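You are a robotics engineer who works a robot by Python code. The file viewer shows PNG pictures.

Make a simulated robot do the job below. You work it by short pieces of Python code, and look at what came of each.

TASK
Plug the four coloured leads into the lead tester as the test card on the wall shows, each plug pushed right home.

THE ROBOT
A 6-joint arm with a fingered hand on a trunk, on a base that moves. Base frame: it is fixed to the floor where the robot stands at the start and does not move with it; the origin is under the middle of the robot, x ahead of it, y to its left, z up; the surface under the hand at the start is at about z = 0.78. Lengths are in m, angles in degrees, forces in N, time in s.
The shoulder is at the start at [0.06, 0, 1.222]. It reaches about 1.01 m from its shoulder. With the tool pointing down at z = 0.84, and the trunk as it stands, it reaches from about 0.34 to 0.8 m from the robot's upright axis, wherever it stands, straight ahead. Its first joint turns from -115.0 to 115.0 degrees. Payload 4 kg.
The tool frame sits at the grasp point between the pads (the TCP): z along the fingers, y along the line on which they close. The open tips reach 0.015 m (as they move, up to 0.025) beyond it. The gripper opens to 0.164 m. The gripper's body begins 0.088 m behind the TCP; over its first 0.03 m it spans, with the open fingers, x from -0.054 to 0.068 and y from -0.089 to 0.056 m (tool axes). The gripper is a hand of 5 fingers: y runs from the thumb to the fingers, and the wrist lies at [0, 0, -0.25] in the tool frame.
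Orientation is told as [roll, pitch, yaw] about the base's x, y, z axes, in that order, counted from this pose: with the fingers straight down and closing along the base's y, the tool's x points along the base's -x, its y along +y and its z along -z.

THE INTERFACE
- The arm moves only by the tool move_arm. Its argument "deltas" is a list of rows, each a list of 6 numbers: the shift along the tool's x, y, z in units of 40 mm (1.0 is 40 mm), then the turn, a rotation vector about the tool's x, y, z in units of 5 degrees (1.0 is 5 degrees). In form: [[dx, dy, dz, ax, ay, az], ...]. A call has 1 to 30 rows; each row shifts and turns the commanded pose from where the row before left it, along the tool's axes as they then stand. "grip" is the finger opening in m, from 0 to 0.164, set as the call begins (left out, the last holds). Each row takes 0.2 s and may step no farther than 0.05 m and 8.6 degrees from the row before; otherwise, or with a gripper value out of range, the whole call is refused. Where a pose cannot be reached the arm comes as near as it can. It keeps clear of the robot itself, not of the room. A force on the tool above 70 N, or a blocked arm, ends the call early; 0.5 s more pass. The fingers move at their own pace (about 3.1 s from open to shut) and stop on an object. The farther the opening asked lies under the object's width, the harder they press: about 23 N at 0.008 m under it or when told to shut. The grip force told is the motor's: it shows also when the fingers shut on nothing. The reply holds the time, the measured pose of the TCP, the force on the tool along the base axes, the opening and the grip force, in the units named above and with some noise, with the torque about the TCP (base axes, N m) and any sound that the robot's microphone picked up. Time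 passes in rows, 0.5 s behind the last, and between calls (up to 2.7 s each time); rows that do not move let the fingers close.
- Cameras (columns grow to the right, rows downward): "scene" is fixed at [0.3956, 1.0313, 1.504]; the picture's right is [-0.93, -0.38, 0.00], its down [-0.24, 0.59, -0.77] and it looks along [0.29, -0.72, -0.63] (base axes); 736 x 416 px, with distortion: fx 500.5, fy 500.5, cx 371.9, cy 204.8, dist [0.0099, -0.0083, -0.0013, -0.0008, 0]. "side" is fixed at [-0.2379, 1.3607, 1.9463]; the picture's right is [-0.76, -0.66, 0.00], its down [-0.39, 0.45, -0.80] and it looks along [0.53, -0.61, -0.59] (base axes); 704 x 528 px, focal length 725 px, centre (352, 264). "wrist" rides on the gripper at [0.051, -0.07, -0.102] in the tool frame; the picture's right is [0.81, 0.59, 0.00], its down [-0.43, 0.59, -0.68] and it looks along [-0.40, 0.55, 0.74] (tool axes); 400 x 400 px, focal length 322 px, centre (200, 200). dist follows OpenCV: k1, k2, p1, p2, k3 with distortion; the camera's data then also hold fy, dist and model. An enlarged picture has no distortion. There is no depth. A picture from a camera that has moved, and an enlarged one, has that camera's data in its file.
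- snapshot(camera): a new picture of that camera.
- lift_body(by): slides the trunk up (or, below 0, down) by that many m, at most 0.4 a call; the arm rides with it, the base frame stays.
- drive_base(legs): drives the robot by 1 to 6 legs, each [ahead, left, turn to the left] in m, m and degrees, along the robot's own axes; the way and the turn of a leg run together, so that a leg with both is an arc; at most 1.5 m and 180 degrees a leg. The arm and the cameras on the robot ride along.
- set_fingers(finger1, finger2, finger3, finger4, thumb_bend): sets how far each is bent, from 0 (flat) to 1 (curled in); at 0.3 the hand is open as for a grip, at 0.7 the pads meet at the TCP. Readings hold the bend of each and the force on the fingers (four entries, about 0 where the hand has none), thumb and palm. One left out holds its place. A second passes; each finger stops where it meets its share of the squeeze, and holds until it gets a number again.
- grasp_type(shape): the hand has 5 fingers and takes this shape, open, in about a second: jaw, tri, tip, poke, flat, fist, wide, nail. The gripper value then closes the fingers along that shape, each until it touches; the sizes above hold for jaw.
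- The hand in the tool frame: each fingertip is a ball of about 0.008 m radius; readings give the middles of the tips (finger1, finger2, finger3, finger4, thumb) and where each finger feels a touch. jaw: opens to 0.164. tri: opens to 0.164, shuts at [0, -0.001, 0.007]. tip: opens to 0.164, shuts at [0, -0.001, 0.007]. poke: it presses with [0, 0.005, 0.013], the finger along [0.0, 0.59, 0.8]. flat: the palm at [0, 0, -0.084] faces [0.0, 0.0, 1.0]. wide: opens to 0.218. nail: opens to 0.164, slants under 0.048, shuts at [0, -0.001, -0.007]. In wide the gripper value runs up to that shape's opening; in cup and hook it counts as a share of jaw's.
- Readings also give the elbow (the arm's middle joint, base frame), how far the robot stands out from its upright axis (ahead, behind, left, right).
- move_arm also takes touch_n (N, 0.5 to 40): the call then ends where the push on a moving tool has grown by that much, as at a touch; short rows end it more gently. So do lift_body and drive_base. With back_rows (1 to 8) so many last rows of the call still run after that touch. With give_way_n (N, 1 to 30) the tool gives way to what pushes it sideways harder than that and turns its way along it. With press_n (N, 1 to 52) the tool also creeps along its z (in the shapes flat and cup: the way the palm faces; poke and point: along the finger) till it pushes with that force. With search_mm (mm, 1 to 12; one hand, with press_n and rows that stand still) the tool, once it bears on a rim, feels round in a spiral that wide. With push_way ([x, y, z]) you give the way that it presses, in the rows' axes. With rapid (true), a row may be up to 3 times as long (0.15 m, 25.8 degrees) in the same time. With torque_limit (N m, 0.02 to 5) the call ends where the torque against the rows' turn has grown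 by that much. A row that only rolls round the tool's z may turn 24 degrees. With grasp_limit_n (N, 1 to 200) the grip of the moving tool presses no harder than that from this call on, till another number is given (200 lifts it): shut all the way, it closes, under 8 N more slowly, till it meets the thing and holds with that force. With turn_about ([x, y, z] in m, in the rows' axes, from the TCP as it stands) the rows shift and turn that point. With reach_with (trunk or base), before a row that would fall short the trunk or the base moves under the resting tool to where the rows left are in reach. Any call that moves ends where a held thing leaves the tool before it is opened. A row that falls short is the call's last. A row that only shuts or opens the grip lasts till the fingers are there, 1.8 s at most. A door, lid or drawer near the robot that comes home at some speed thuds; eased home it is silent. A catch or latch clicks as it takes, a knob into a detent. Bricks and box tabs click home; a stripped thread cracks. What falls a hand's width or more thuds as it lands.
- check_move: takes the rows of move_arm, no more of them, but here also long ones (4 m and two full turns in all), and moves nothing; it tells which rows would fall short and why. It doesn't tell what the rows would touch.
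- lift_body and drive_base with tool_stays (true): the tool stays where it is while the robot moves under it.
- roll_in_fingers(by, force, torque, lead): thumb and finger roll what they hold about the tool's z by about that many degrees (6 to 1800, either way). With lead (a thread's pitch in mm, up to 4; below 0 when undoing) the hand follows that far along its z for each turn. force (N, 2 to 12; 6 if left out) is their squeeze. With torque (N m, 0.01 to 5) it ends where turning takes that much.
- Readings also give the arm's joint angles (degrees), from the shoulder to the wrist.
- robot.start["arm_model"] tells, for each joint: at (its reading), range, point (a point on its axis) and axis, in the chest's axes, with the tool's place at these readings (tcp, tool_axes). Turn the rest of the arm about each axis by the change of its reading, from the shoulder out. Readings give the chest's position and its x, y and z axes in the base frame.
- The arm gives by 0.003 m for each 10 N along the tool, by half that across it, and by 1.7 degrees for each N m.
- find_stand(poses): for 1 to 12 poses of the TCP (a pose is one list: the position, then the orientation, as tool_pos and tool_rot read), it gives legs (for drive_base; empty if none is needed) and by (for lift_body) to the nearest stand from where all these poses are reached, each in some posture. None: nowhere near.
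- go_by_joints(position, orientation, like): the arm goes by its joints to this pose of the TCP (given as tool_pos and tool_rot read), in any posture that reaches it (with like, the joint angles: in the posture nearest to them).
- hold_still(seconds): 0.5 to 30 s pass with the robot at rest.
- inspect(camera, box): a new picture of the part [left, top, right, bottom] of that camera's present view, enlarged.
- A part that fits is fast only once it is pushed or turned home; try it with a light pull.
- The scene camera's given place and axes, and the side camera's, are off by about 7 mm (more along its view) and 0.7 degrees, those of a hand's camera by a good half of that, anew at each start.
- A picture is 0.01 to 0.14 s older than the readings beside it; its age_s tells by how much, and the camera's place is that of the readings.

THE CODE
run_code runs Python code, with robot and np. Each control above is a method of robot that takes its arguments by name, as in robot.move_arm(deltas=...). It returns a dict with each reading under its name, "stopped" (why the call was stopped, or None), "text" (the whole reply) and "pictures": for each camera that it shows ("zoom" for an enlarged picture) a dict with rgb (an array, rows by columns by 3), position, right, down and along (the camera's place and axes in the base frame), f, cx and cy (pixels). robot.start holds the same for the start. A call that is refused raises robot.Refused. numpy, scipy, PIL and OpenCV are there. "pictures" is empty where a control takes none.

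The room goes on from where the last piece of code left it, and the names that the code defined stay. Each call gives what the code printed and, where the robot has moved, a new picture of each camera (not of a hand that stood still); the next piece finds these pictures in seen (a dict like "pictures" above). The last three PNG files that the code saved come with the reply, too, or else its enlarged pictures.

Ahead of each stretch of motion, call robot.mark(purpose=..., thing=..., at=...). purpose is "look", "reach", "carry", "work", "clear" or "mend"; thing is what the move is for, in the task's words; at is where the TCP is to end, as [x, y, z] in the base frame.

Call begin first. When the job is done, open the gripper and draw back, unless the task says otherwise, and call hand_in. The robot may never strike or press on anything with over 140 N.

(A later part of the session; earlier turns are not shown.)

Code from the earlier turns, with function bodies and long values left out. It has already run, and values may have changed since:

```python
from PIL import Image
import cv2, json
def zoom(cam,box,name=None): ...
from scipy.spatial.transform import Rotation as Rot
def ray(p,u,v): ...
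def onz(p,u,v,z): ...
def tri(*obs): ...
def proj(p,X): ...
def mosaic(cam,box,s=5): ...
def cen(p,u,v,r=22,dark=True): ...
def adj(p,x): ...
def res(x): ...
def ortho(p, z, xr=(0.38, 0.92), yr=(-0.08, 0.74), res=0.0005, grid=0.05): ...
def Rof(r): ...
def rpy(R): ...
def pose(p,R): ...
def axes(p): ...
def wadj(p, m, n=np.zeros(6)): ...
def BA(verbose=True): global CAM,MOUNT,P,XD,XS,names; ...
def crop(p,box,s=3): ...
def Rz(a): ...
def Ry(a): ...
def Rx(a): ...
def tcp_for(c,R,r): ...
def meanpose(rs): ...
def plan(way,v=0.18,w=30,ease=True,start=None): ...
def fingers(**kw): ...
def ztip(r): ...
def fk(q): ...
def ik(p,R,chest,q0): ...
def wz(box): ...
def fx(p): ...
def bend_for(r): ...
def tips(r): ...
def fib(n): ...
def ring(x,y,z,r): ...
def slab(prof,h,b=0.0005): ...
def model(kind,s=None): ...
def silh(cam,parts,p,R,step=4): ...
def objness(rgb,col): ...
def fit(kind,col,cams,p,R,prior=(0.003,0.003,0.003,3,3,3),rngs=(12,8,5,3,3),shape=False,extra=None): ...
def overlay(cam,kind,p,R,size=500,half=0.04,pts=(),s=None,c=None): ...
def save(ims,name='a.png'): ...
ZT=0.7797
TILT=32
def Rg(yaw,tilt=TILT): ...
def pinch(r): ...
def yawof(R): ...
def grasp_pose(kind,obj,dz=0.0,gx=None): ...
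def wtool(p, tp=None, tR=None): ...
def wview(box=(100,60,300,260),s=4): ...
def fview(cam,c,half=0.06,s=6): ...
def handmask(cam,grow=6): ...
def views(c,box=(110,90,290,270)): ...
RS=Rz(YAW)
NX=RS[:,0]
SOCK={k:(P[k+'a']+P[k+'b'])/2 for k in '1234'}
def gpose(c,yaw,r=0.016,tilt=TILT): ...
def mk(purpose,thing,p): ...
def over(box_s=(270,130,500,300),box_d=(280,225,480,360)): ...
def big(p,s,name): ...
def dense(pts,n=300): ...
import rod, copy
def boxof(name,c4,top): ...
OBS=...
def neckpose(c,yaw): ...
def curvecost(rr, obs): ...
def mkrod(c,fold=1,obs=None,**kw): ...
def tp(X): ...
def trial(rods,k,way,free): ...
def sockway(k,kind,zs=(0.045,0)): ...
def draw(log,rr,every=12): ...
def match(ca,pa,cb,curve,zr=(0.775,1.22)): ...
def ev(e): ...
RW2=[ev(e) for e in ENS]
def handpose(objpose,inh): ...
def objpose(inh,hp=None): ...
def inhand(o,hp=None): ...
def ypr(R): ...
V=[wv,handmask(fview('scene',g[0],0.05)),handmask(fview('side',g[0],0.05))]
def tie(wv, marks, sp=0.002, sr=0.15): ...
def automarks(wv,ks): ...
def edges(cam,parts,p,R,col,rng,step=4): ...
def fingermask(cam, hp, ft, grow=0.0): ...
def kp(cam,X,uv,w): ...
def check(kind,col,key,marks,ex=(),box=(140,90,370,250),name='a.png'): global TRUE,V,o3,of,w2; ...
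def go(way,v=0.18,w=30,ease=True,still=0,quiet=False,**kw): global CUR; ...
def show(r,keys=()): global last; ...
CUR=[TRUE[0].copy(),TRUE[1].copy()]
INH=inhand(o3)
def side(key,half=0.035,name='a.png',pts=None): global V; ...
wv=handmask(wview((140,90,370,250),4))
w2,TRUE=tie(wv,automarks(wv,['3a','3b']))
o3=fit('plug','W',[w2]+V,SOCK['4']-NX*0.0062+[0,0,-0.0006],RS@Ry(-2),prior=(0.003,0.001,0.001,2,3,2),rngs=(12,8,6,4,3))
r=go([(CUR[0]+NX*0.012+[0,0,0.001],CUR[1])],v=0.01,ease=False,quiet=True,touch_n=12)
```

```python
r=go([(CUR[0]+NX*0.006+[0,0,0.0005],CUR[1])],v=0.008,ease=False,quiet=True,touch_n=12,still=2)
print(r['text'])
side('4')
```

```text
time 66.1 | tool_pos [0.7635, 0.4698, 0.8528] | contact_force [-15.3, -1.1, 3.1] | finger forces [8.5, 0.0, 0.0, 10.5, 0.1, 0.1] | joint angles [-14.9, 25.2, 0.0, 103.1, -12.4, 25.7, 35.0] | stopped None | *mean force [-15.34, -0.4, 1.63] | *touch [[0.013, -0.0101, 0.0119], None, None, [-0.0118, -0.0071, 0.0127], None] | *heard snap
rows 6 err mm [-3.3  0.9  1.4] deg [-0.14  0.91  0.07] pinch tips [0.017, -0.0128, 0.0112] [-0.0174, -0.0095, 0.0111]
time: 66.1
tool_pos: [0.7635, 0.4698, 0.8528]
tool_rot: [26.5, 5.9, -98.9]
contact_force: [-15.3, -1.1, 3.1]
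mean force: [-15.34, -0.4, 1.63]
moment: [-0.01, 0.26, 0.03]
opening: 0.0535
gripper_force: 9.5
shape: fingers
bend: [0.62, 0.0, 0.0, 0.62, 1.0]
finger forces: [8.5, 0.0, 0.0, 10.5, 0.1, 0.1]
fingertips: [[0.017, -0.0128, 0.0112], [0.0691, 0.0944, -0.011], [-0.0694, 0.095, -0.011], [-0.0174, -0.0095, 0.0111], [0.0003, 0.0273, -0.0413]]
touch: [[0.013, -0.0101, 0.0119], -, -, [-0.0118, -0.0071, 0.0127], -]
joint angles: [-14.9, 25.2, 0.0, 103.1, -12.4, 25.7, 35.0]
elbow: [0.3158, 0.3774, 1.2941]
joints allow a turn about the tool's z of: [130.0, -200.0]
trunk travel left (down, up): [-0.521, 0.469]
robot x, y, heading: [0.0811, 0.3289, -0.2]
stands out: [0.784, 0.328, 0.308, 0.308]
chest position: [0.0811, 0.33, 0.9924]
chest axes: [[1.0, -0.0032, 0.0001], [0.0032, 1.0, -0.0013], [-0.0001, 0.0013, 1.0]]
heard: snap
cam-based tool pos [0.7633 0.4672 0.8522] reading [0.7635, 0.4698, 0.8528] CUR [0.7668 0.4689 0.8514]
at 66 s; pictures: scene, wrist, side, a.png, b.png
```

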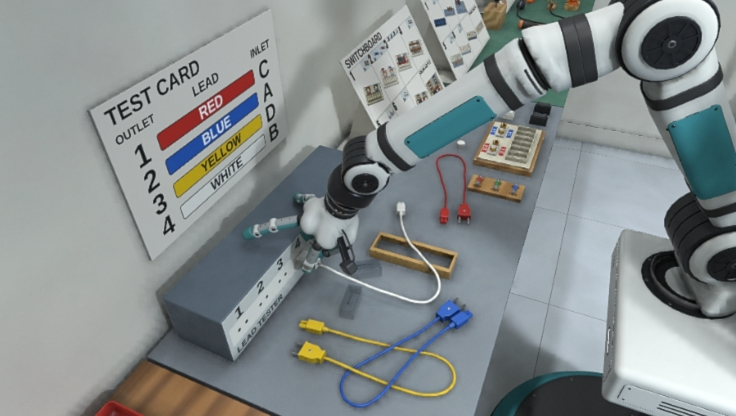

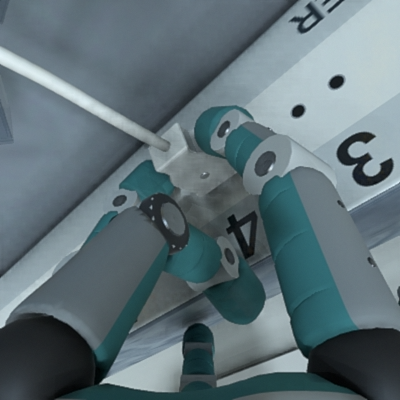

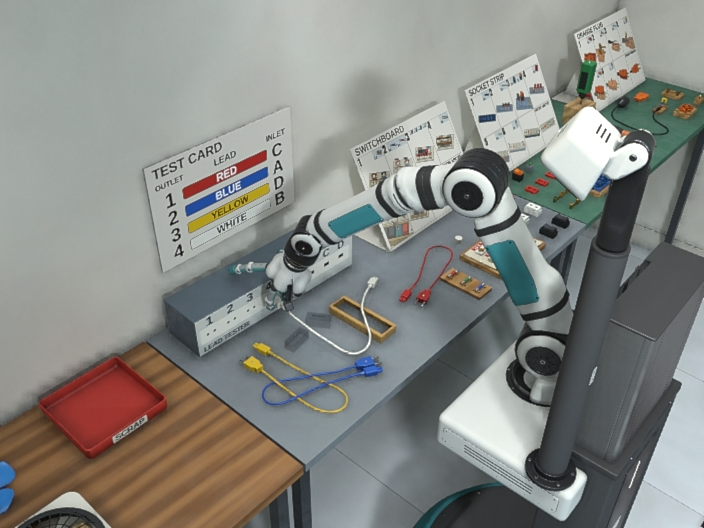

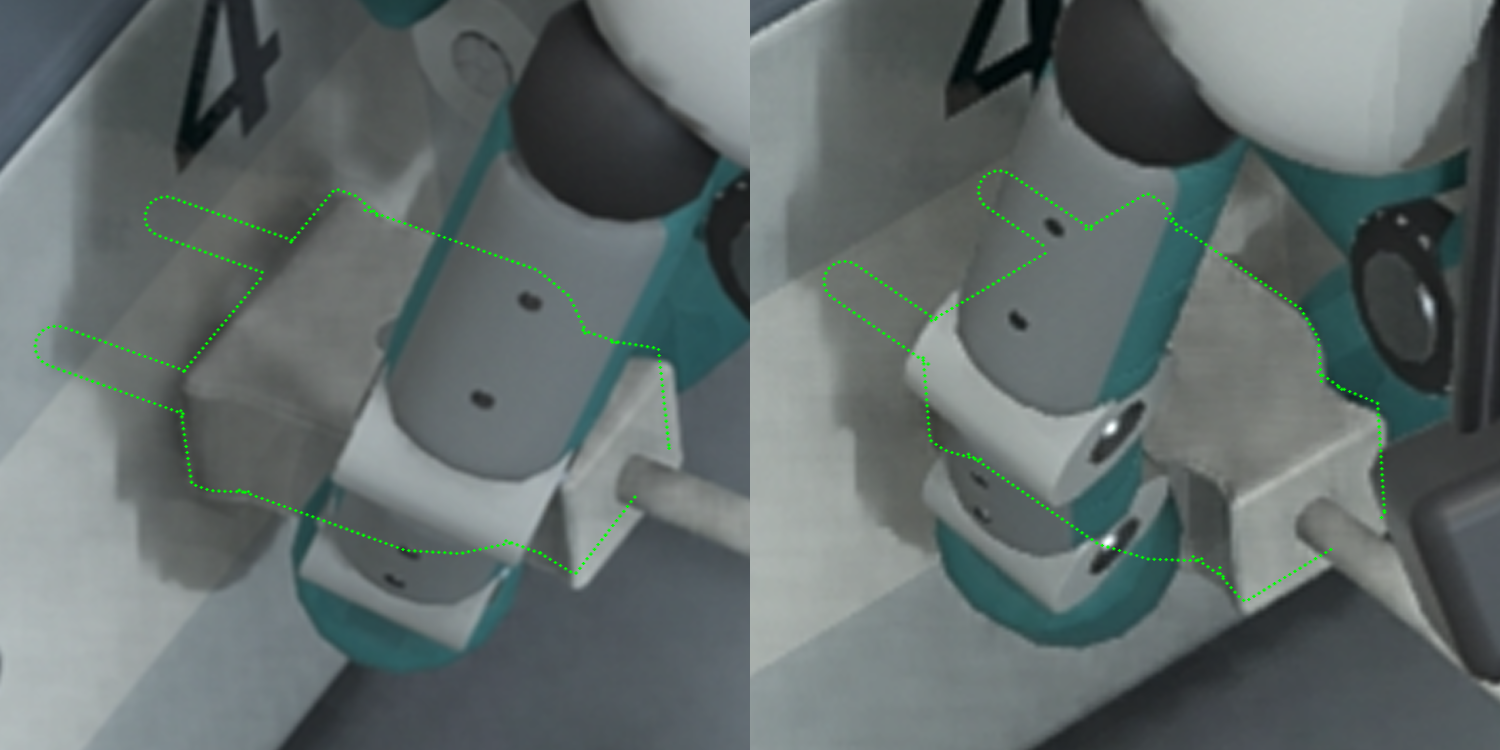

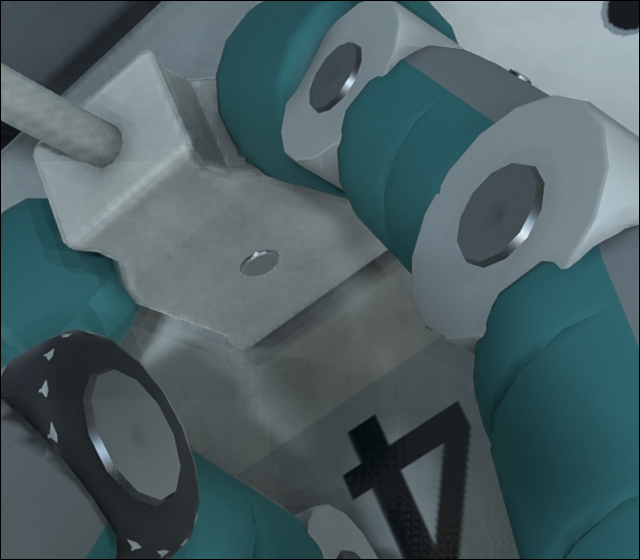

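```python
r=go([(CUR[0]-NX*0.0125,CUR[1])],v=0.02,ease=False,quiet=True,still=2)
side('4')
```

```text
time 67.7 | tool_pos [0.7558, 0.4698, 0.8528] | contact_force [-0.3, -0.3, -1.4] | finger forces [3.6, 0.0, 0.0, 4.5, 0.0, 0.0] | joint angles [-15.3, 23.7, 0.0, 105.5, -13.8, 24.1, 36.7] | stopped None | *mean force [-1.11, -0.9, -2.22] | *touch [[0.0116, -0.0059, 0.0124], None, None, [-0.0109, -0.002, 0.0122], None]
rows 6 err mm [1.5 0.2 1.4] deg [-0.03  0.29  0.01] pinch tips [0.016, -0.0089, 0.0113] [-0.0162, -0.0043, 0.0107]
cam-based tool pos [0.7556 0.4699 0.8522] reading [0.7558, 0.4698, 0.8528] CUR [0.7543 0.4696 0.8514]
at 68 s; pictures: scene, wrist, side, a.png, b.png
```

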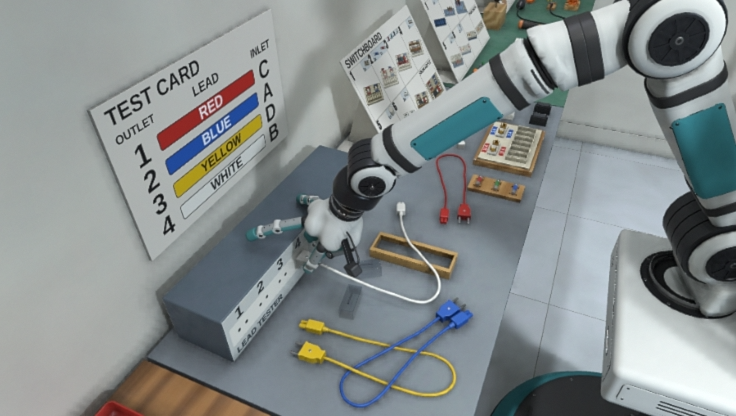

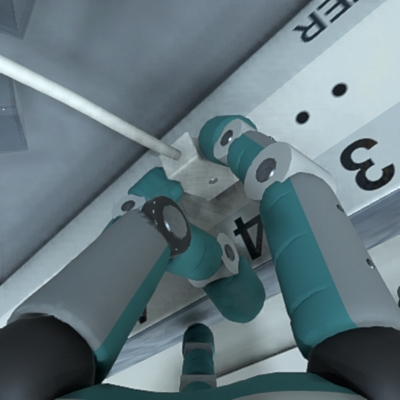

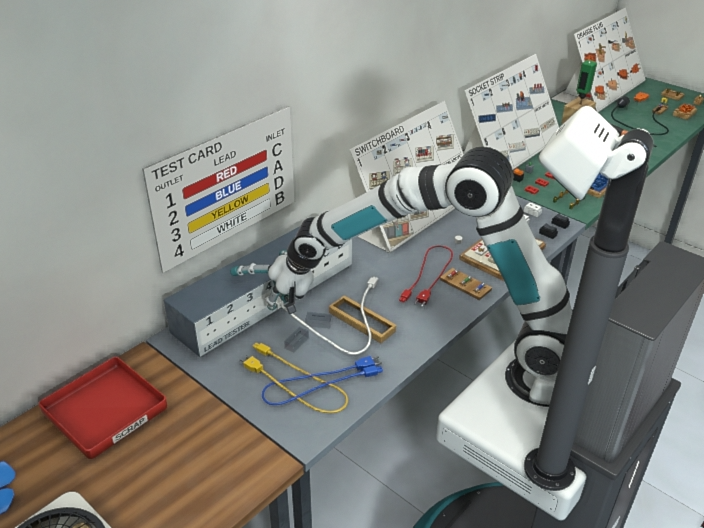

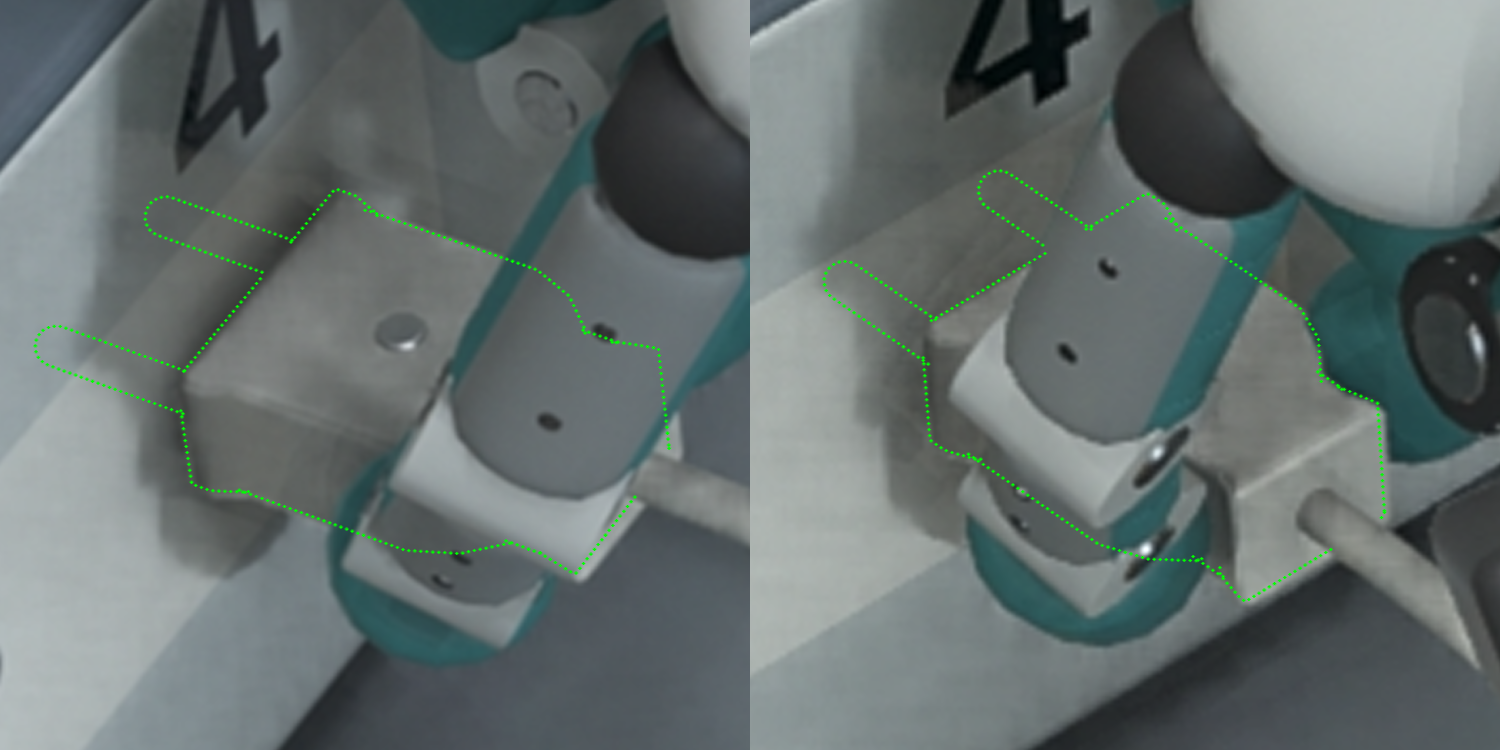

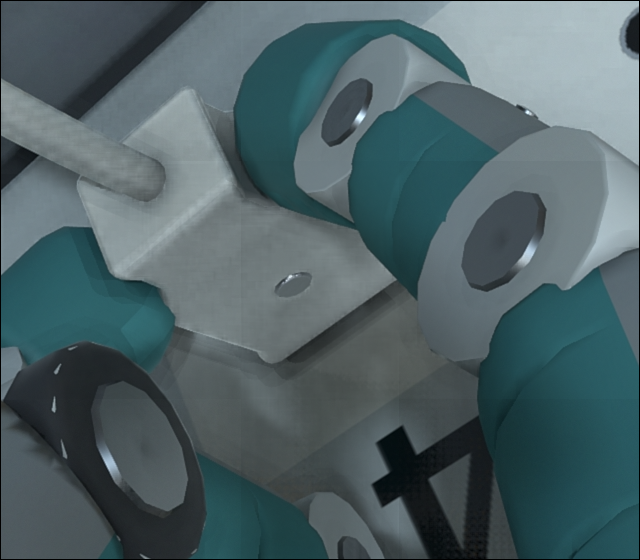

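```python
r=go([(CUR[0]-NX*0.004+[0,0,-0.001],CUR[1])],v=0.02,ease=False,quiet=True,still=2)
mk('clear','white lead, plug',CUR[0]+[-0.03,-0.02,0.07])
r=fingers(finger1=0.605,finger4=0.605)
r=go([(CUR[0]+[-0.008,0,0.025],CUR[1]),gpose([0.70,0.42,0.91],-20)],v=0.12)
c=np.array([0.67,0.22,0.787])
V=[handmask(fview('scene',c,0.07)),handmask(fview('side',c,0.07))]
side4=[fview('scene',SOCK['4'],0.04),fview('side',SOCK['4'],0.04)]
save([overlay(c_,'plug',SOCK['4'],RS,size=600,half=0.035) for c_ in side4],'b.png')
o_=Image.new('RGB',(1500,560));o_.paste(Image.fromarray(V[0]['rgb']),(0,0));o_.paste(Image.fromarray(V[1]['rgb']),(750,0));o_.save('a.png')
```

```text
time 68.5 | tool_pos [0.7524, 0.4679, 0.8528] | contact_force [1.0, 0.3, 0.0] | finger forces [3.6, 0.1, 0.0, 3.8, 0.0, 0.1] | joint angles [-15.3, 23.4, 0.0, 106.1, -14.0, 23.8, 37.0] | stopped None | *mean force [0.55, -0.62, -0.58] | *touch [[0.0099, -0.007, 0.0108], None, None, [-0.0088, -0.002, 0.0111], None]
rows 4 err mm [ 2.1 -1.9  2.4] deg [-0.05  0.19 -0.  ] pinch tips [0.0161, -0.0082, 0.0117] [-0.0143, -0.0028, 0.0104]
time 69.8 | tool_pos [0.752, 0.4679, 0.8529] | contact_force [0.2, -0.6, -0.2] | opening 0.0535 | gripper_force 0.0 | bend [0.58, 0.0, 0.0, 0.59, 1.0] | finger forces [0.0, 0.0, 0.0, 0.1, 0.0, 0.0] | fingertips [[0.0301, -0.0099, 0.0087], [0.0691, 0.0944, -0.011], [-0.0694, 0.095, -0.011], [-0.0282, -0.0091, 0.0074], [0.0001, 0.0285, -0.0395]] | stopped None | *mean force [0.3, -0.05, -0.1]
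time 71.6 | tool_pos [0.7032, 0.4198, 0.9197] | contact_force [0.3, -0.2, -0.3] | finger forces [0.0, 0.0, 0.1, 0.1, 0.1, 0.0] | joint angles [-17.2, 10.6, 0.0, 114.2, -34.7, 33.4, 62.3] | stopped None
rows 7 err mm [ 2.7 -0.   1.1] deg [ 0.09 -0.03  0.4 ] pinch tips [0.0271, -0.0081, 0.0075] [-0.027, -0.0084, 0.0062]
at 72 s; pictures: scene, wrist, side, b.png, a.png
```

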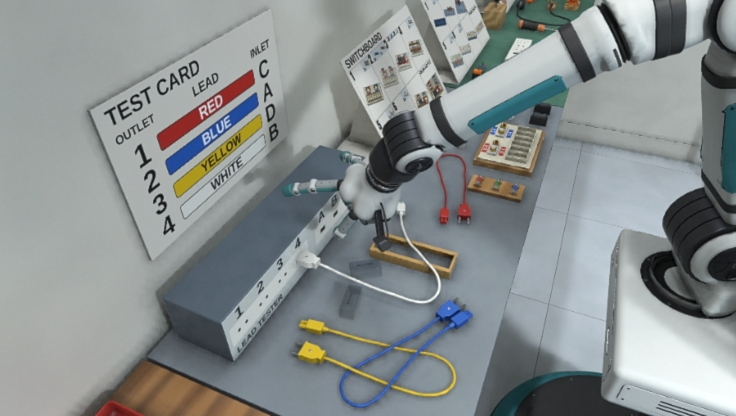

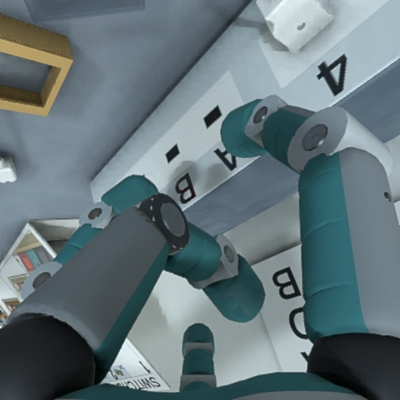

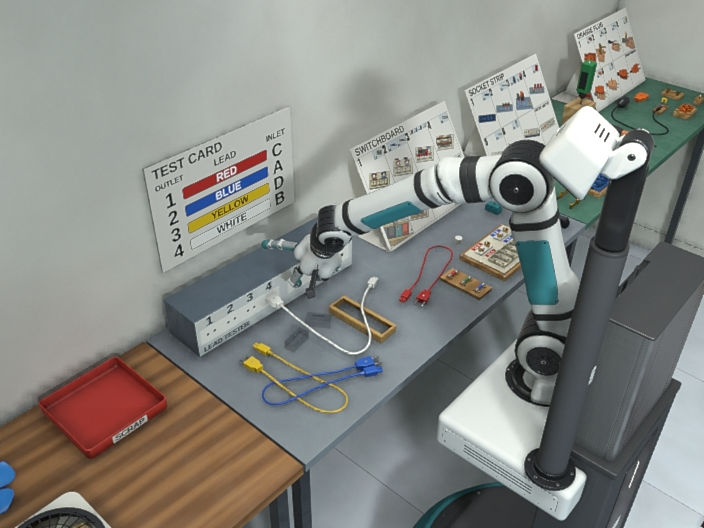

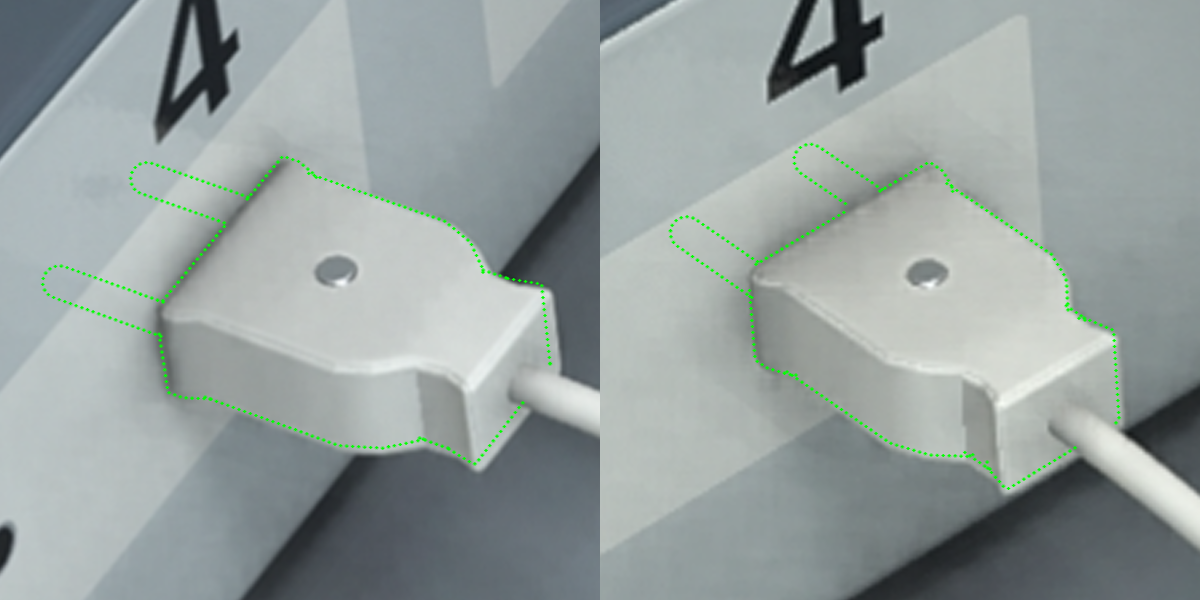

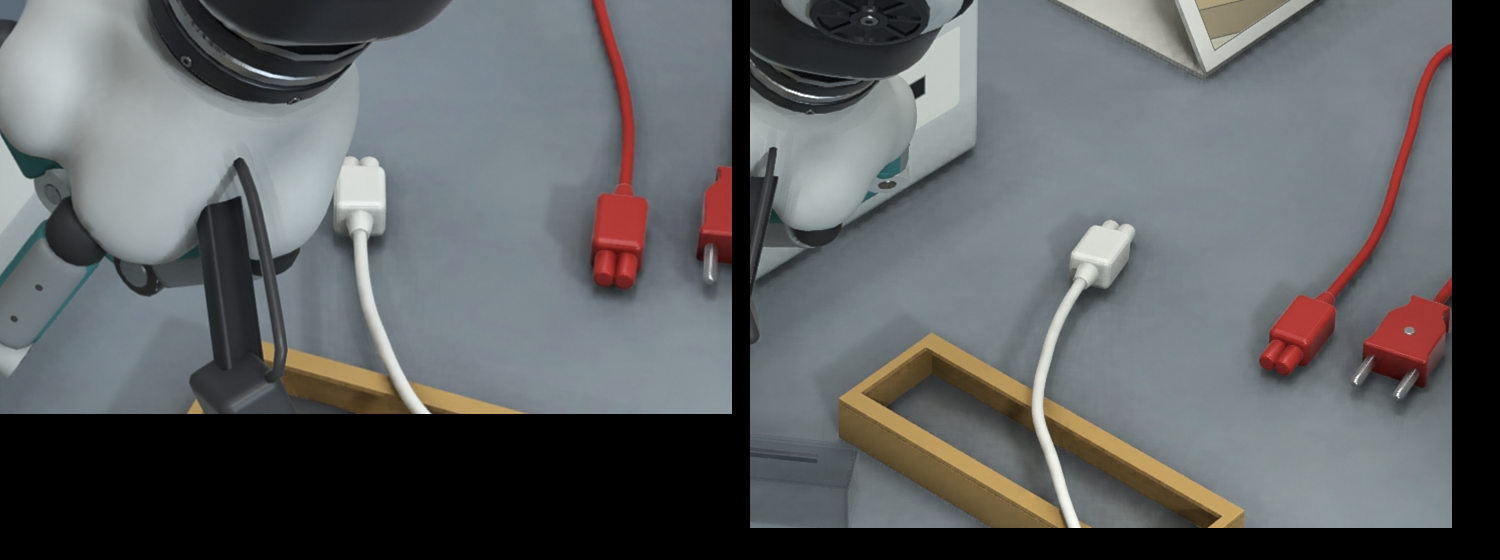

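```python
g=onz(V[1],1101-750,248,0.793); print(g)
R_=Rz(-66)@Ry(10)
ob=fit('conn','W',V,np.r_[g[:2],0.789]+R_@[0.015,0,0],R_,prior=(0.005,0.005,0.002,5,5,6),rngs=(12,8,6,4,3))
save([overlay(c_,'conn',*ob,size=600,half=0.03) for c_ in V],'b.png')
```

```text
[0.6744 0.2161 0.793 ]
conn W p [0.6794 0.2032 0.7863] ypr [-69.7    9.23  -0.41] n [60, 55] med 0.42
at 72 s; pictures: b.png
```

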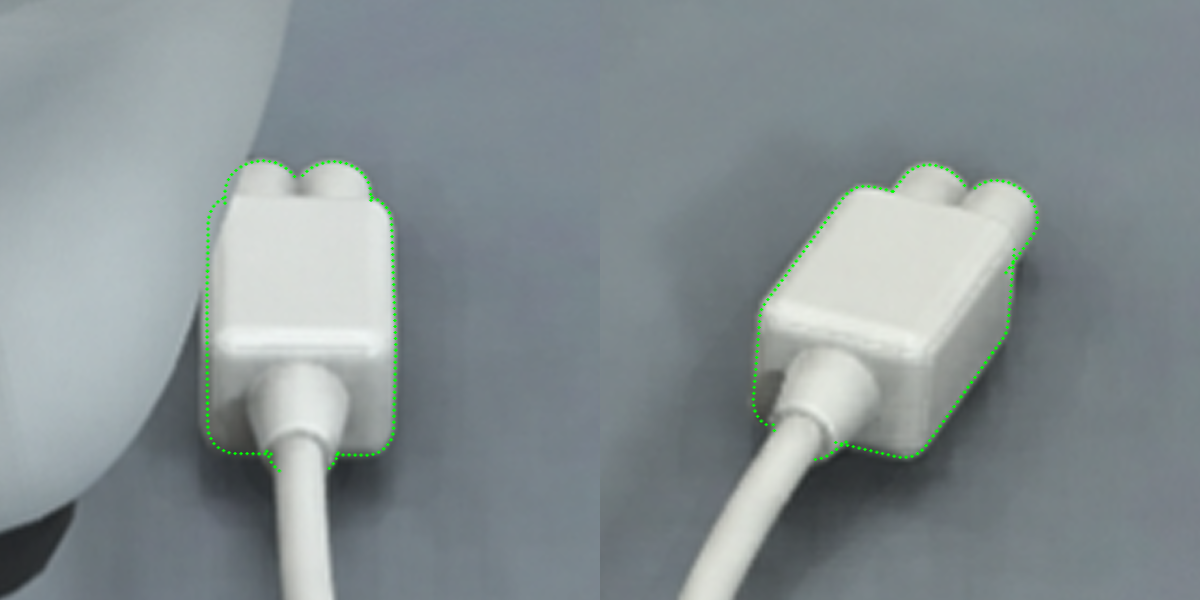

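```python
def handballs(ft):
    out=[]
    for i,(tip,ang) in enumerate(zip(np.array(ft),(-18,54,126,198,270))):
        e=np.array([np.cos(np.radians(ang)),np.sin(np.radians(ang)),0]); b=e*0.046+[0,0,-0.088]
        d=tip-b; L=np.linalg.norm(d); nrm=e-d*(e@d)/L**2; nrm/=np.linalg.norm(nrm)
        if L<0.092: nrm=np.cross(np.cross(d,[0,0,1.]),d); nrm/=np.linalg.norm(nrm)
        h=np.sqrt(max(0.114**2-L**2,0))*0.45
        for t in np.linspace(0,1,12): out.append(np.r_[b+d*t+nrm*h*4*t*(1-t),0.009 if t>0.9 else 0.0105,i])
    for a in np.radians(np.arange(0,360,30)): out.append([0.04*np.cos(a),0.04*np.sin(a),-0.103,0.017,5])
    out.append([0.055,-0.075,-0.11,0.019,6])
    return np.array(out)
TESTER=('tester',np.array([0.7852,0.4336,0.784])+NX*0.055,RS,np.array([0.055,0.248,0.1]))
WORLD=[TESTER]+OBS[1:]+[('wall',np.array([1.015,0.3,1.0]),np.eye(3),np.array([0.1,1,1])),('sign',np.array([0.728,-0.1,0.78])+Ry(20)@[0.01,0,0.15],Ry(20),np.array([0.01,0.182,0.15])),('board',np.array([0.5,-0.115,0.76]),np.eye(3),np.array([0.07,0.1,0.055]))]
EXTRA=[('plug4',SOCK['4']-NX*0.019,RS,np.array([0.019,0.0135,0.007]))]
def clear(way,ft=None,start=None,lim=0.012):
    B=handballs(ft or last['fingertips']); p,R=start or CUR; p=p.copy(); best={}
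    for row in plan(way,0.02,4,False,start):
        p=p+R@np.array(row[:3])*0.04; R=R@Rot.from_rotvec(np.radians(np.array(row[3:])*5)).as_matrix()
        X=B[:,:3]@R.T+p; ds={'table':X[:,2]-ZT-B[:,3]}
        for n,c,Rb,h in WORLD+EXTRA:
            e=np.abs((X-c)@Rb)-h; ds[n]=np.linalg.norm(np.maximum(e,0),axis=1)+np.minimum(e.max(1),0)-B[:,3]
        for n,d in ds.items():
            for f in range(7):
                m=d[B[:,4]==f].min()
                if m<best.get((n,f),lim): best[(n,f)]=m
    print('clearance mm',{'%s/%s'%(n,['f1','f2','f3','f4','th','palm','cam'][f]):round(float(m)*1000,1) for (n,f),m in best.items()})
GX={'plug':-0.0315,'conn':-0.021}; GR={'plug':0.016,'conn':0.0165}; ZG=0.7907
def grasp_pose(kind,ob,tilt=34,up=0.0025):
    p,R=ob; y,pi,ro=Rot.from_matrix(R).as_euler('ZYX',degrees=True)
    c=p+R@[GX[kind],0,0]; c[2]=max(ZG+abs(np.sin(np.radians(ro)))*0.022,c[2]+up)
    Rr=Rz(y)@Ry(pi)@Rx(ro)@Rg(0,tilt); return (tcp_for(c,Rr,GR[kind]),Rr)
gp,gR=grasp_pose('conn',ob,35)
hov=(gp+Rz(-69.7)@[-0.008,0,0.04],gR)
way=[gpose([0.672,0.29,0.885],-55,29),hov]
clear(way+[(gp,gR)])
mk('reach','white lead, connector',gp)
r=go(way,v=0.14)
def refine(kind,col,ob,box=(90,60,290,240),prior=(0.003,0.003,0.002,1,1,2),name='a.png'):
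    # measure the lying end from the wrist; shift my tool estimate so that both agree
    global wv
    wv=handmask(wview(box)); wv['k']=1.5
    o=fit(kind,col,[wv],*ob,prior=prior,rngs=(20,12,8,5,3))
    print('offset mm',np.round((o[0]-ob[0])*1000,1),ypr(ob[1].T@o[1]))
    save([overlay(wv,kind,*o,size=700,half=0.045)],name); return o
o=refine('conn','W',ob)
```

```text
clearance mm {'wall/f2': -110.3, 'wall/f3': -110.0, 'wall/f1': -110.4, 'wall/th': -109.2, 'wall/palm': -116.8, 'wall/f4': -110.2, 'wall/cam': -118.3, 'tester/f2': 2.8, 'table/f1': 1.5, 'table/f4': 2.9}
would fall short: row 10, 11, 12, 13, 14, 15, 16, 17, 18, 19, 20, 21, 22, 23, 24, 25, 26, 27, 28, 29, 30 (row 10: joint 5 at its end (1 is at the shoulder); short by 0.011 m and 0.0 degrees; no clear posture reaches the last pose from here; with reach_with the robot looks for a place from which the rows are in reach)
fingertips at the last pose, as now bent (base frame): [[1.373, -0.515, 1.624], [1.462, -0.506, 1.694], [1.409, -0.634, 1.694], [1.352, -0.564, 1.625], [1.369, -0.542, 1.684]]
Traceback (most recent call last):
  File "code67", line 38, in <module>
    r=go(way,v=0.14)
  File "code59", line 7, in go
    if 'every row is in reach' not in t: print(c['text']); raise Exception('reach')
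                                                           ^^^^^^^^^^^^^^^^^^^^^^^^
Exception: reach
at 72 s; pictures: scene, wrist, side
```

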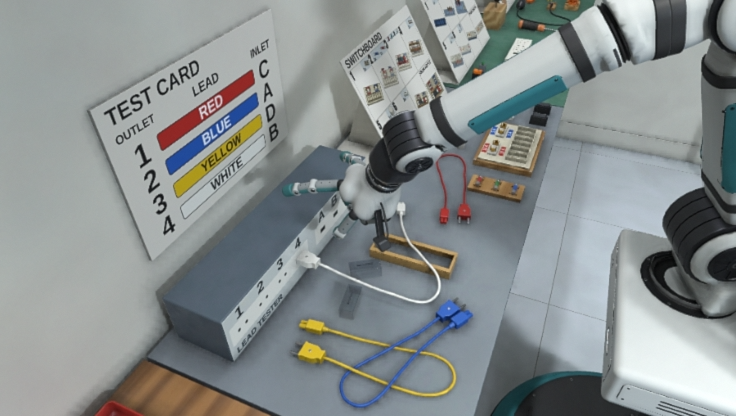

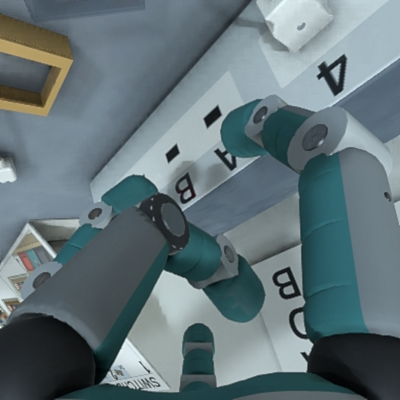

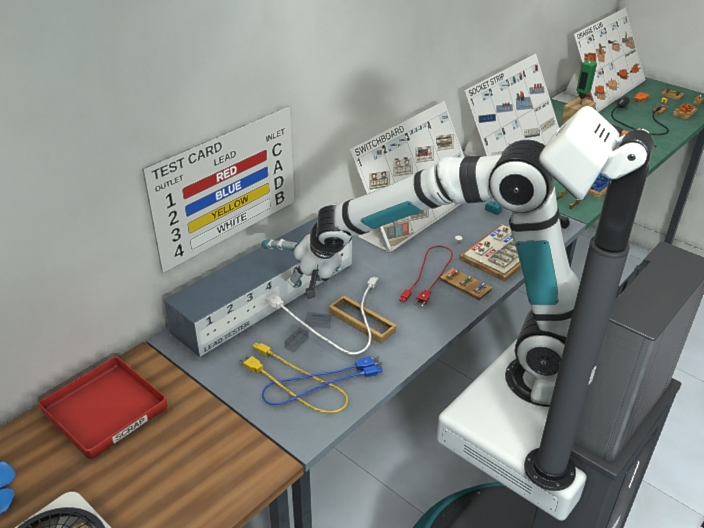

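```python
def gpose(c,yaw,tilt=TILT,r=0.016):
    R=Rg(yaw,tilt); return (tcp_for(c,R,r),R)
_plan=plan
def plan(way,v=0.18,w=30,ease=True,start=None):
    for p,R in way: assert 0.38<p[0]<0.80 and -0.15<p[1]<0.78 and 0.785<p[2]<1.3, p
    return _plan(way,v,w,ease,start)
def refine(kind,col,ob,box=(90,60,290,240),prior=(0.003,0.003,0.002,1,1,2),name='a.png'):
    global wv
    wv=handmask(wview(box)); wv['k']=1.5
    o=fit(kind,col,[wv],*ob,prior=prior,rngs=(20,12,8,5,3))
    print('offset mm',np.round((o[0]-ob[0])*1000,1),ypr(ob[1].T@o[1]))
    save([overlay(wv,kind,*o,size=700,half=0.045)],name); return o
way=[gpose([0.672,0.29,0.885],-55,29),hov]
clear(way); clear([(gp,gR)],start=hov)
```

```text
clearance mm {'tester/f2': 4.9}
clearance mm {'tester/f2': 2.8, 'table/f1': 1.5, 'table/f4': 2.9}
at 72 s; pictures: none, as the robot has not moved
```

```python
def tipsfor(b):
    out=[]
    for bi,ang in zip(b,(-18,54,126,198,270)):
        r=np.interp(bi,[0,0.15,0.3,0.7,0.92,1],[0.1176,0.105,0.09,0.008,-0.021,-0.027]); z=np.interp(bi,[0,0.15,0.3,0.7,0.92,1],[-0.011,-0.001,0.007,0.007,-0.03,-0.041])
        out.append([r*np.cos(np.radians(ang)),r*np.sin(np.radians(ang)),z])
    return out
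for t,b2 in ((35,0.25),(35,0.35),(40,0),(44,0)):
    gp,gR=grasp_pose('conn',ob,t); hov=(gp+Rz(-69.7)@[-0.008,0,0.04],gR); print(t,b2)
    clear([gpose([0.668,0.29,0.885],-58,t-6),hov,(gp,gR)],tipsfor([0.622,b2,0,0.622,1]))
```

```text
35 0.25
clearance mm {'table/f1': 2.3, 'table/f4': 2.6}
35 0.35
clearance mm {'table/f1': 2.3, 'table/f4': 2.6}
40 0
clearance mm {'tester/f2': 2.9, 'table/f1': 2.1, 'table/f4': 2.5}
44 0
clearance mm {'tester/f2': 2.3, 'table/f1': 2.0, 'table/f4': 2.3}
at 72 s; pictures: none, as the robot has not moved
```

```python
gp,gR=grasp_pose('conn',ob,35); hov=(gp+Rz(-69.7)@[-0.008,0,0.035],gR)
mk('reach','white lead, connector',gp)
fingers(finger1=0.618,finger2=0.25,finger4=0.618)
r=go([gpose([0.668,0.29,0.885],-58,29),hov],v=0.14)
o=refine('conn','W',ob)
```

```text
time 72.9 | tool_pos [0.7034, 0.42, 0.9198] | contact_force [-0.2, -0.2, -0.1] | opening 0.0499 | gripper_force 0.1 | bend [0.61, 0.25, 0.0, 0.61, 1.0] | finger forces [0.0, 0.0, 0.1, 0.1, 0.0, 0.1] | fingertips [[0.0246, -0.0082, 0.0063], [0.0571, 0.0781, 0.003], [-0.0694, 0.095, -0.011], [-0.025, -0.0085, 0.0059], [0.0, 0.0281, -0.0426]] | stopped None | *mean force [-0.07, 0.0, -0.3]
time 75.7 | tool_pos [0.6714, 0.2274, 0.8371] | contact_force [0.4, 0.7, 0.5] | finger forces [0.0, 0.0, 0.0, 0.0, 0.0, 0.0] | joint angles [-0.3, 22.0, 0.0, 109.9, -35.3, 44.9, 94.3] | stopped None
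rows 12 err mm [ 1.4 -1.3  1.4] deg [0.09 0.24 0.13] pinch tips [0.0246, -0.0082, 0.0063] [-0.025, -0.0085, 0.0059]
cam-based tool pos [0.6723 0.2278 0.8389] reading [0.6714, 0.2274, 0.8371] CUR [0.6706 0.2282 0.8363]
conn W p [0.6792 0.2025 0.7874] ypr [-70.01   9.29  -0.21] n [110] med 0.29
offset mm [-0.2 -0.7  1.1] [-0.3  0.1  0.2]
at 76 s; pictures: scene, wrist, side, a.png
```

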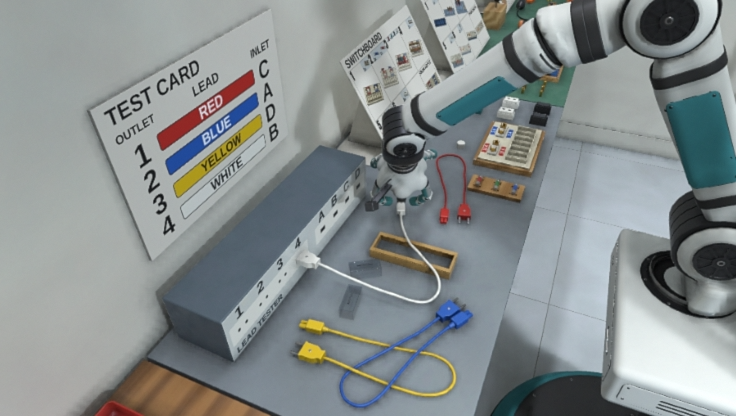

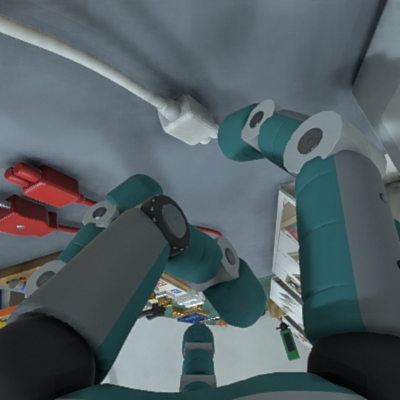

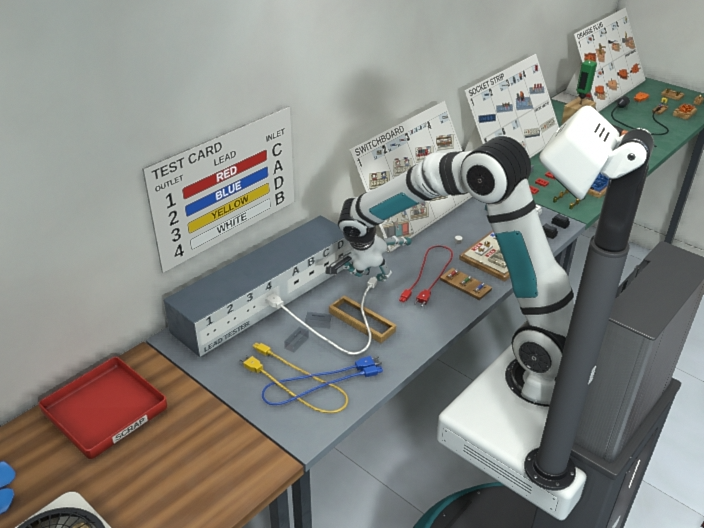

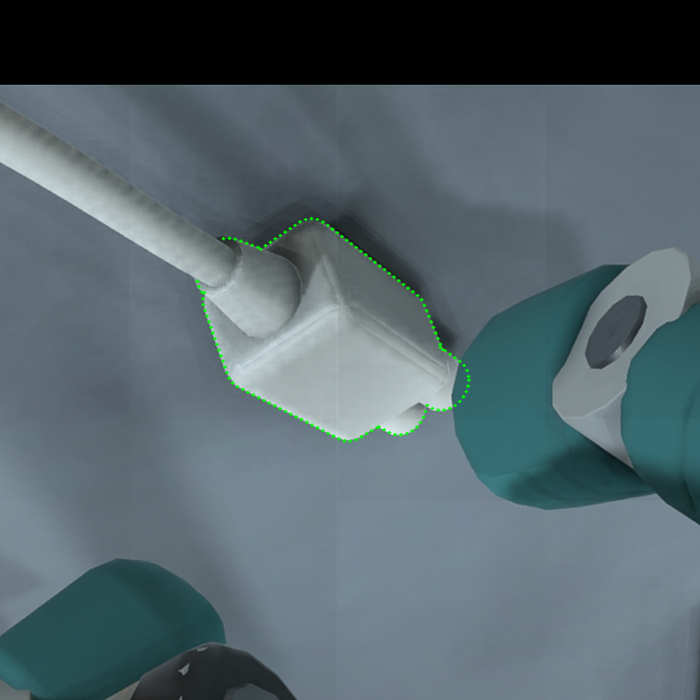

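```python
CUR[0]=CUR[0]-(o[0]-ob[0])
gp,gR=grasp_pose('conn',ob,35,up=0.002)
r=go([(gp+[0,0,0.012],gR),(gp,gR)],v=0.05)
if max(r['finger forces'])<0.3:
    r=fingers(finger1=0.695,finger4=0.695)
```

```text
time 77.4 | tool_pos [0.6738, 0.2189, 0.8015] | contact_force [-0.7, -0.4, 0.3] | finger forces [0.1, 0.0, 0.0, 0.1, 0.0, 0.0] | joint angles [0.7, 25.9, 0.0, 110.2, -38.2, 41.1, 97.2] | stopped None
rows 6 err mm [ 1.  -2.3  1.3] deg [-0.    0.21  0.23] pinch tips [0.0246, -0.0082, 0.0063] [-0.025, -0.0085, 0.0059]
time 79.3 | tool_pos [0.6748, 0.2206, 0.8015] | contact_force [-0.5, -0.1, 3.0] | opening 0.0465 | gripper_force 5.4 | bend [0.64, 0.25, 0.0, 0.64, 1.0] | finger forces [5.6, 0.0, 0.0, 5.4, 0.1, 0.1] | fingertips [[0.0147, -0.0037, 0.0104], [0.0571, 0.0781, 0.003], [-0.0694, 0.095, -0.011], [-0.0144, -0.004, 0.0101], [-0.0001, 0.0276, -0.0405]] | stopped None | *mean force [-0.16, 0.22, 0.76] | *touch [[0.0097, -0.0042, 0.0112], None, None, [-0.0099, -0.0035, 0.0101], None]
at 79 s; pictures: scene, wrist, side
```

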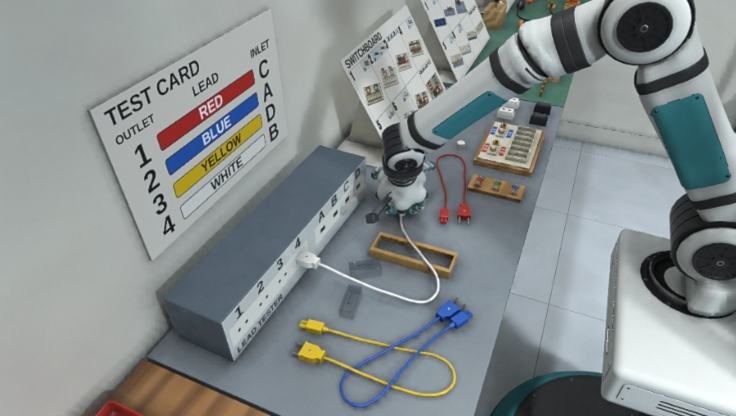

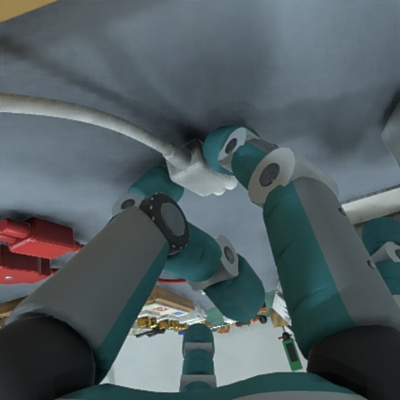

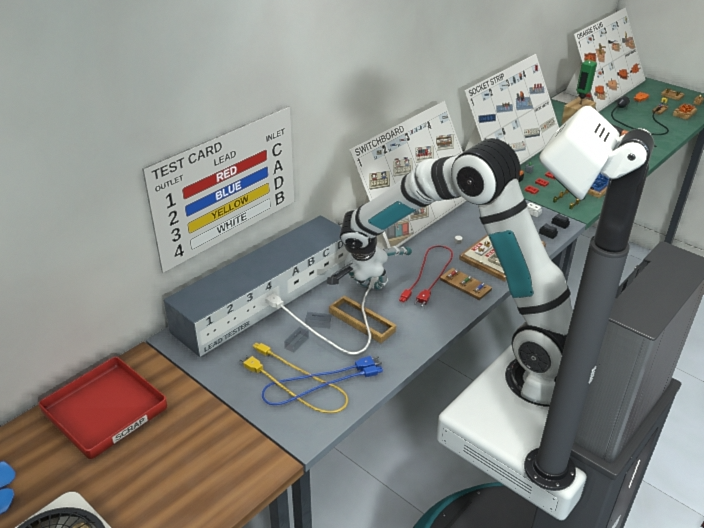

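```python
INH=inhand((ob[0]+[0,0,-0.001],ob[1]))
pw=[neckpose([0.66,0.27,1.13],15),neckpose([0.705,0.36,1.02],15),neckpose([0.72,0.45,0.92],5)]+sockway('4','plug')
rw=copy.deepcopy(RW2[1]); rw.move('plug',pw); rw.move('conn',[ob])
def op_(x,y,z,yaw,pitch=0): return (np.array([x,y,z]),Rz(yaw)@Ry(pitch))
p1=[op_(0.685,0.208,0.815,-65,6),op_(0.715,0.26,0.865,-38),op_(0.745,0.325,0.86,-8)]+sockway('B','conn',(0.005,0))
im,outs=trial([rw],'conn',p1,'plug'); rwf=outs[0]
Image.fromarray(cv2.resize(im,None,fx=2,fy=2)).save('a.png')
way=[handpose(q,INH) for q in p1]
clear(way[:2]); clear(way[2:],tipsfor([0.65,0,0,0.65,1]),start=way[1])
```

```text
free [0.786  0.4697 0.8331] [-3. -1. -0.] {'frame': (0.022, 9)}
clearance mm {'table/f1': 4.9, 'table/f4': 5.2, 'tester/f2': -2.4}
clearance mm {}
at 79 s; pictures: a.png
```

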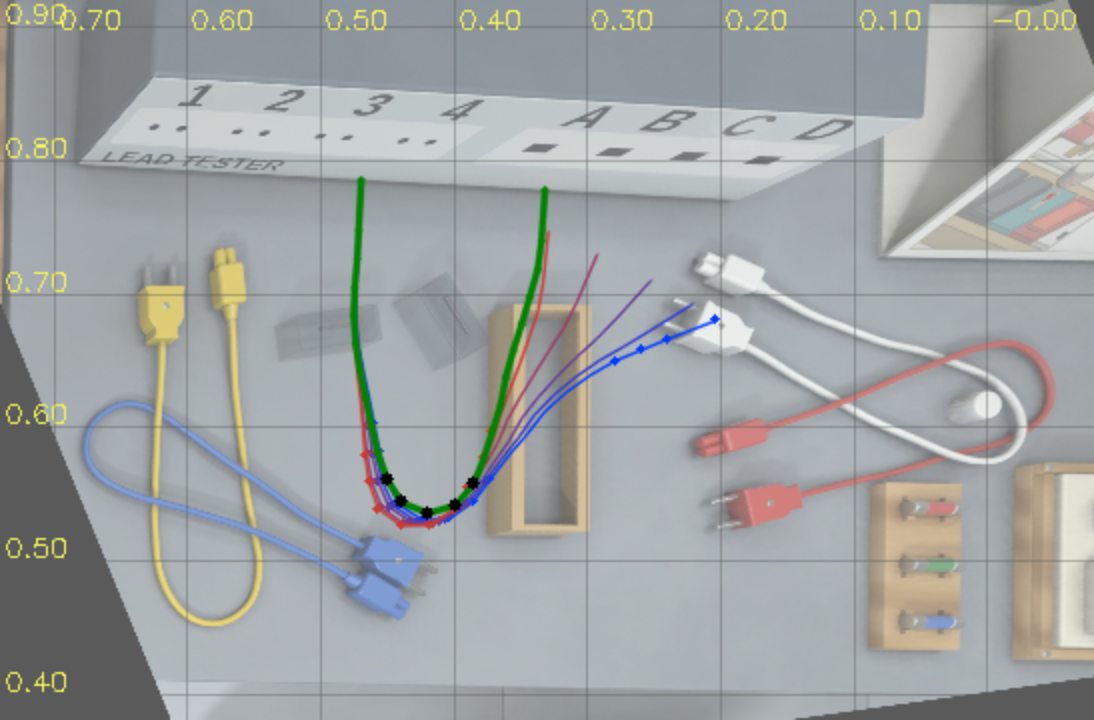

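```python
w1=[handpose(q,INH) for q in (op_(0.681,0.206,0.82,-67,6),op_(0.69,0.228,0.858,-56,1))]
w2_=[handpose(q,INH) for q in (op_(0.725,0.29,0.862,-26),(SOCK['B']-NX*0.026+[0,0,0.004],RS))]
clear(w1); clear(w2_,tipsfor([0.65,0,0,0.65,1]),start=w1[-1])
mk('carry','white lead, connector to inlet B',w2_[-1][0])
r=go(w1,v=0.08)
r=fingers(finger2=0.0)
r=go(w2_,v=0.09)
```

```text
clearance mm {'table/f1': 4.9, 'table/f4': 5.2, 'tester/f2': 7.3}
clearance mm {}
time 81.4 | tool_pos [0.6797, 0.2456, 0.8703] | contact_force [0.6, -0.4, 0.1] | finger forces [5.1, 0.1, 0.0, 5.1, 0.0, 0.0] | joint angles [-4.1, 16.0, 0.0, 116.1, -48.4, 40.1, 95.9] | stopped None | *touch [[0.0082, -0.0042, 0.0099], None, None, [-0.0097, -0.0045, 0.0094], None]
rows 7 err mm [1.5 0.1 0.3] deg [ 0.14 -0.03 -0.1 ] pinch tips [0.0147, -0.0037, 0.0104] [-0.0146, -0.0047, 0.0106]
time 82.4 | tool_pos [0.6797, 0.2455, 0.8703] | contact_force [-0.3, 0.6, 0.0] | opening 0.0469 | gripper_force 4.9 | bend [0.64, 0.03, 0.0, 0.64, 1.0] | finger forces [5.1, 0.0, 0.0, 5.1, 0.1, 0.0] | fingertips [[0.0147, -0.0037, 0.0104], [0.0691, 0.0952, -0.0095], [-0.0694, 0.095, -0.011], [-0.0146, -0.0047, 0.0106], [-0.0001, 0.0276, -0.0405]] | stopped None | *mean force [-0.04, 0.14, -0.39] | *touch [[0.0091, -0.0048, 0.0095], None, None, [-0.0102, -0.0043, 0.0099], None]
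time 85.3 | tool_pos [0.7333, 0.3328, 0.8501] | contact_force [1.2, 1.8, -0.4] | finger forces [5.1, 0.1, 0.0, 5.1, 0.0, 0.0] | joint angles [-1.7, 16.7, 0.0, 119.3, -15.3, 9.4, 19.0] | stopped None | *touch [[0.0094, -0.0036, 0.0101], None, None, [-0.0093, -0.0039, 0.0101], None]
rows 11 err mm [ 2.1 -1.6  0.7] deg [0.11 0.09 0.12] pinch tips [0.0147, -0.0037, 0.0104] [-0.0146, -0.0047, 0.0106]
at 85 s; pictures: scene, wrist, side
```

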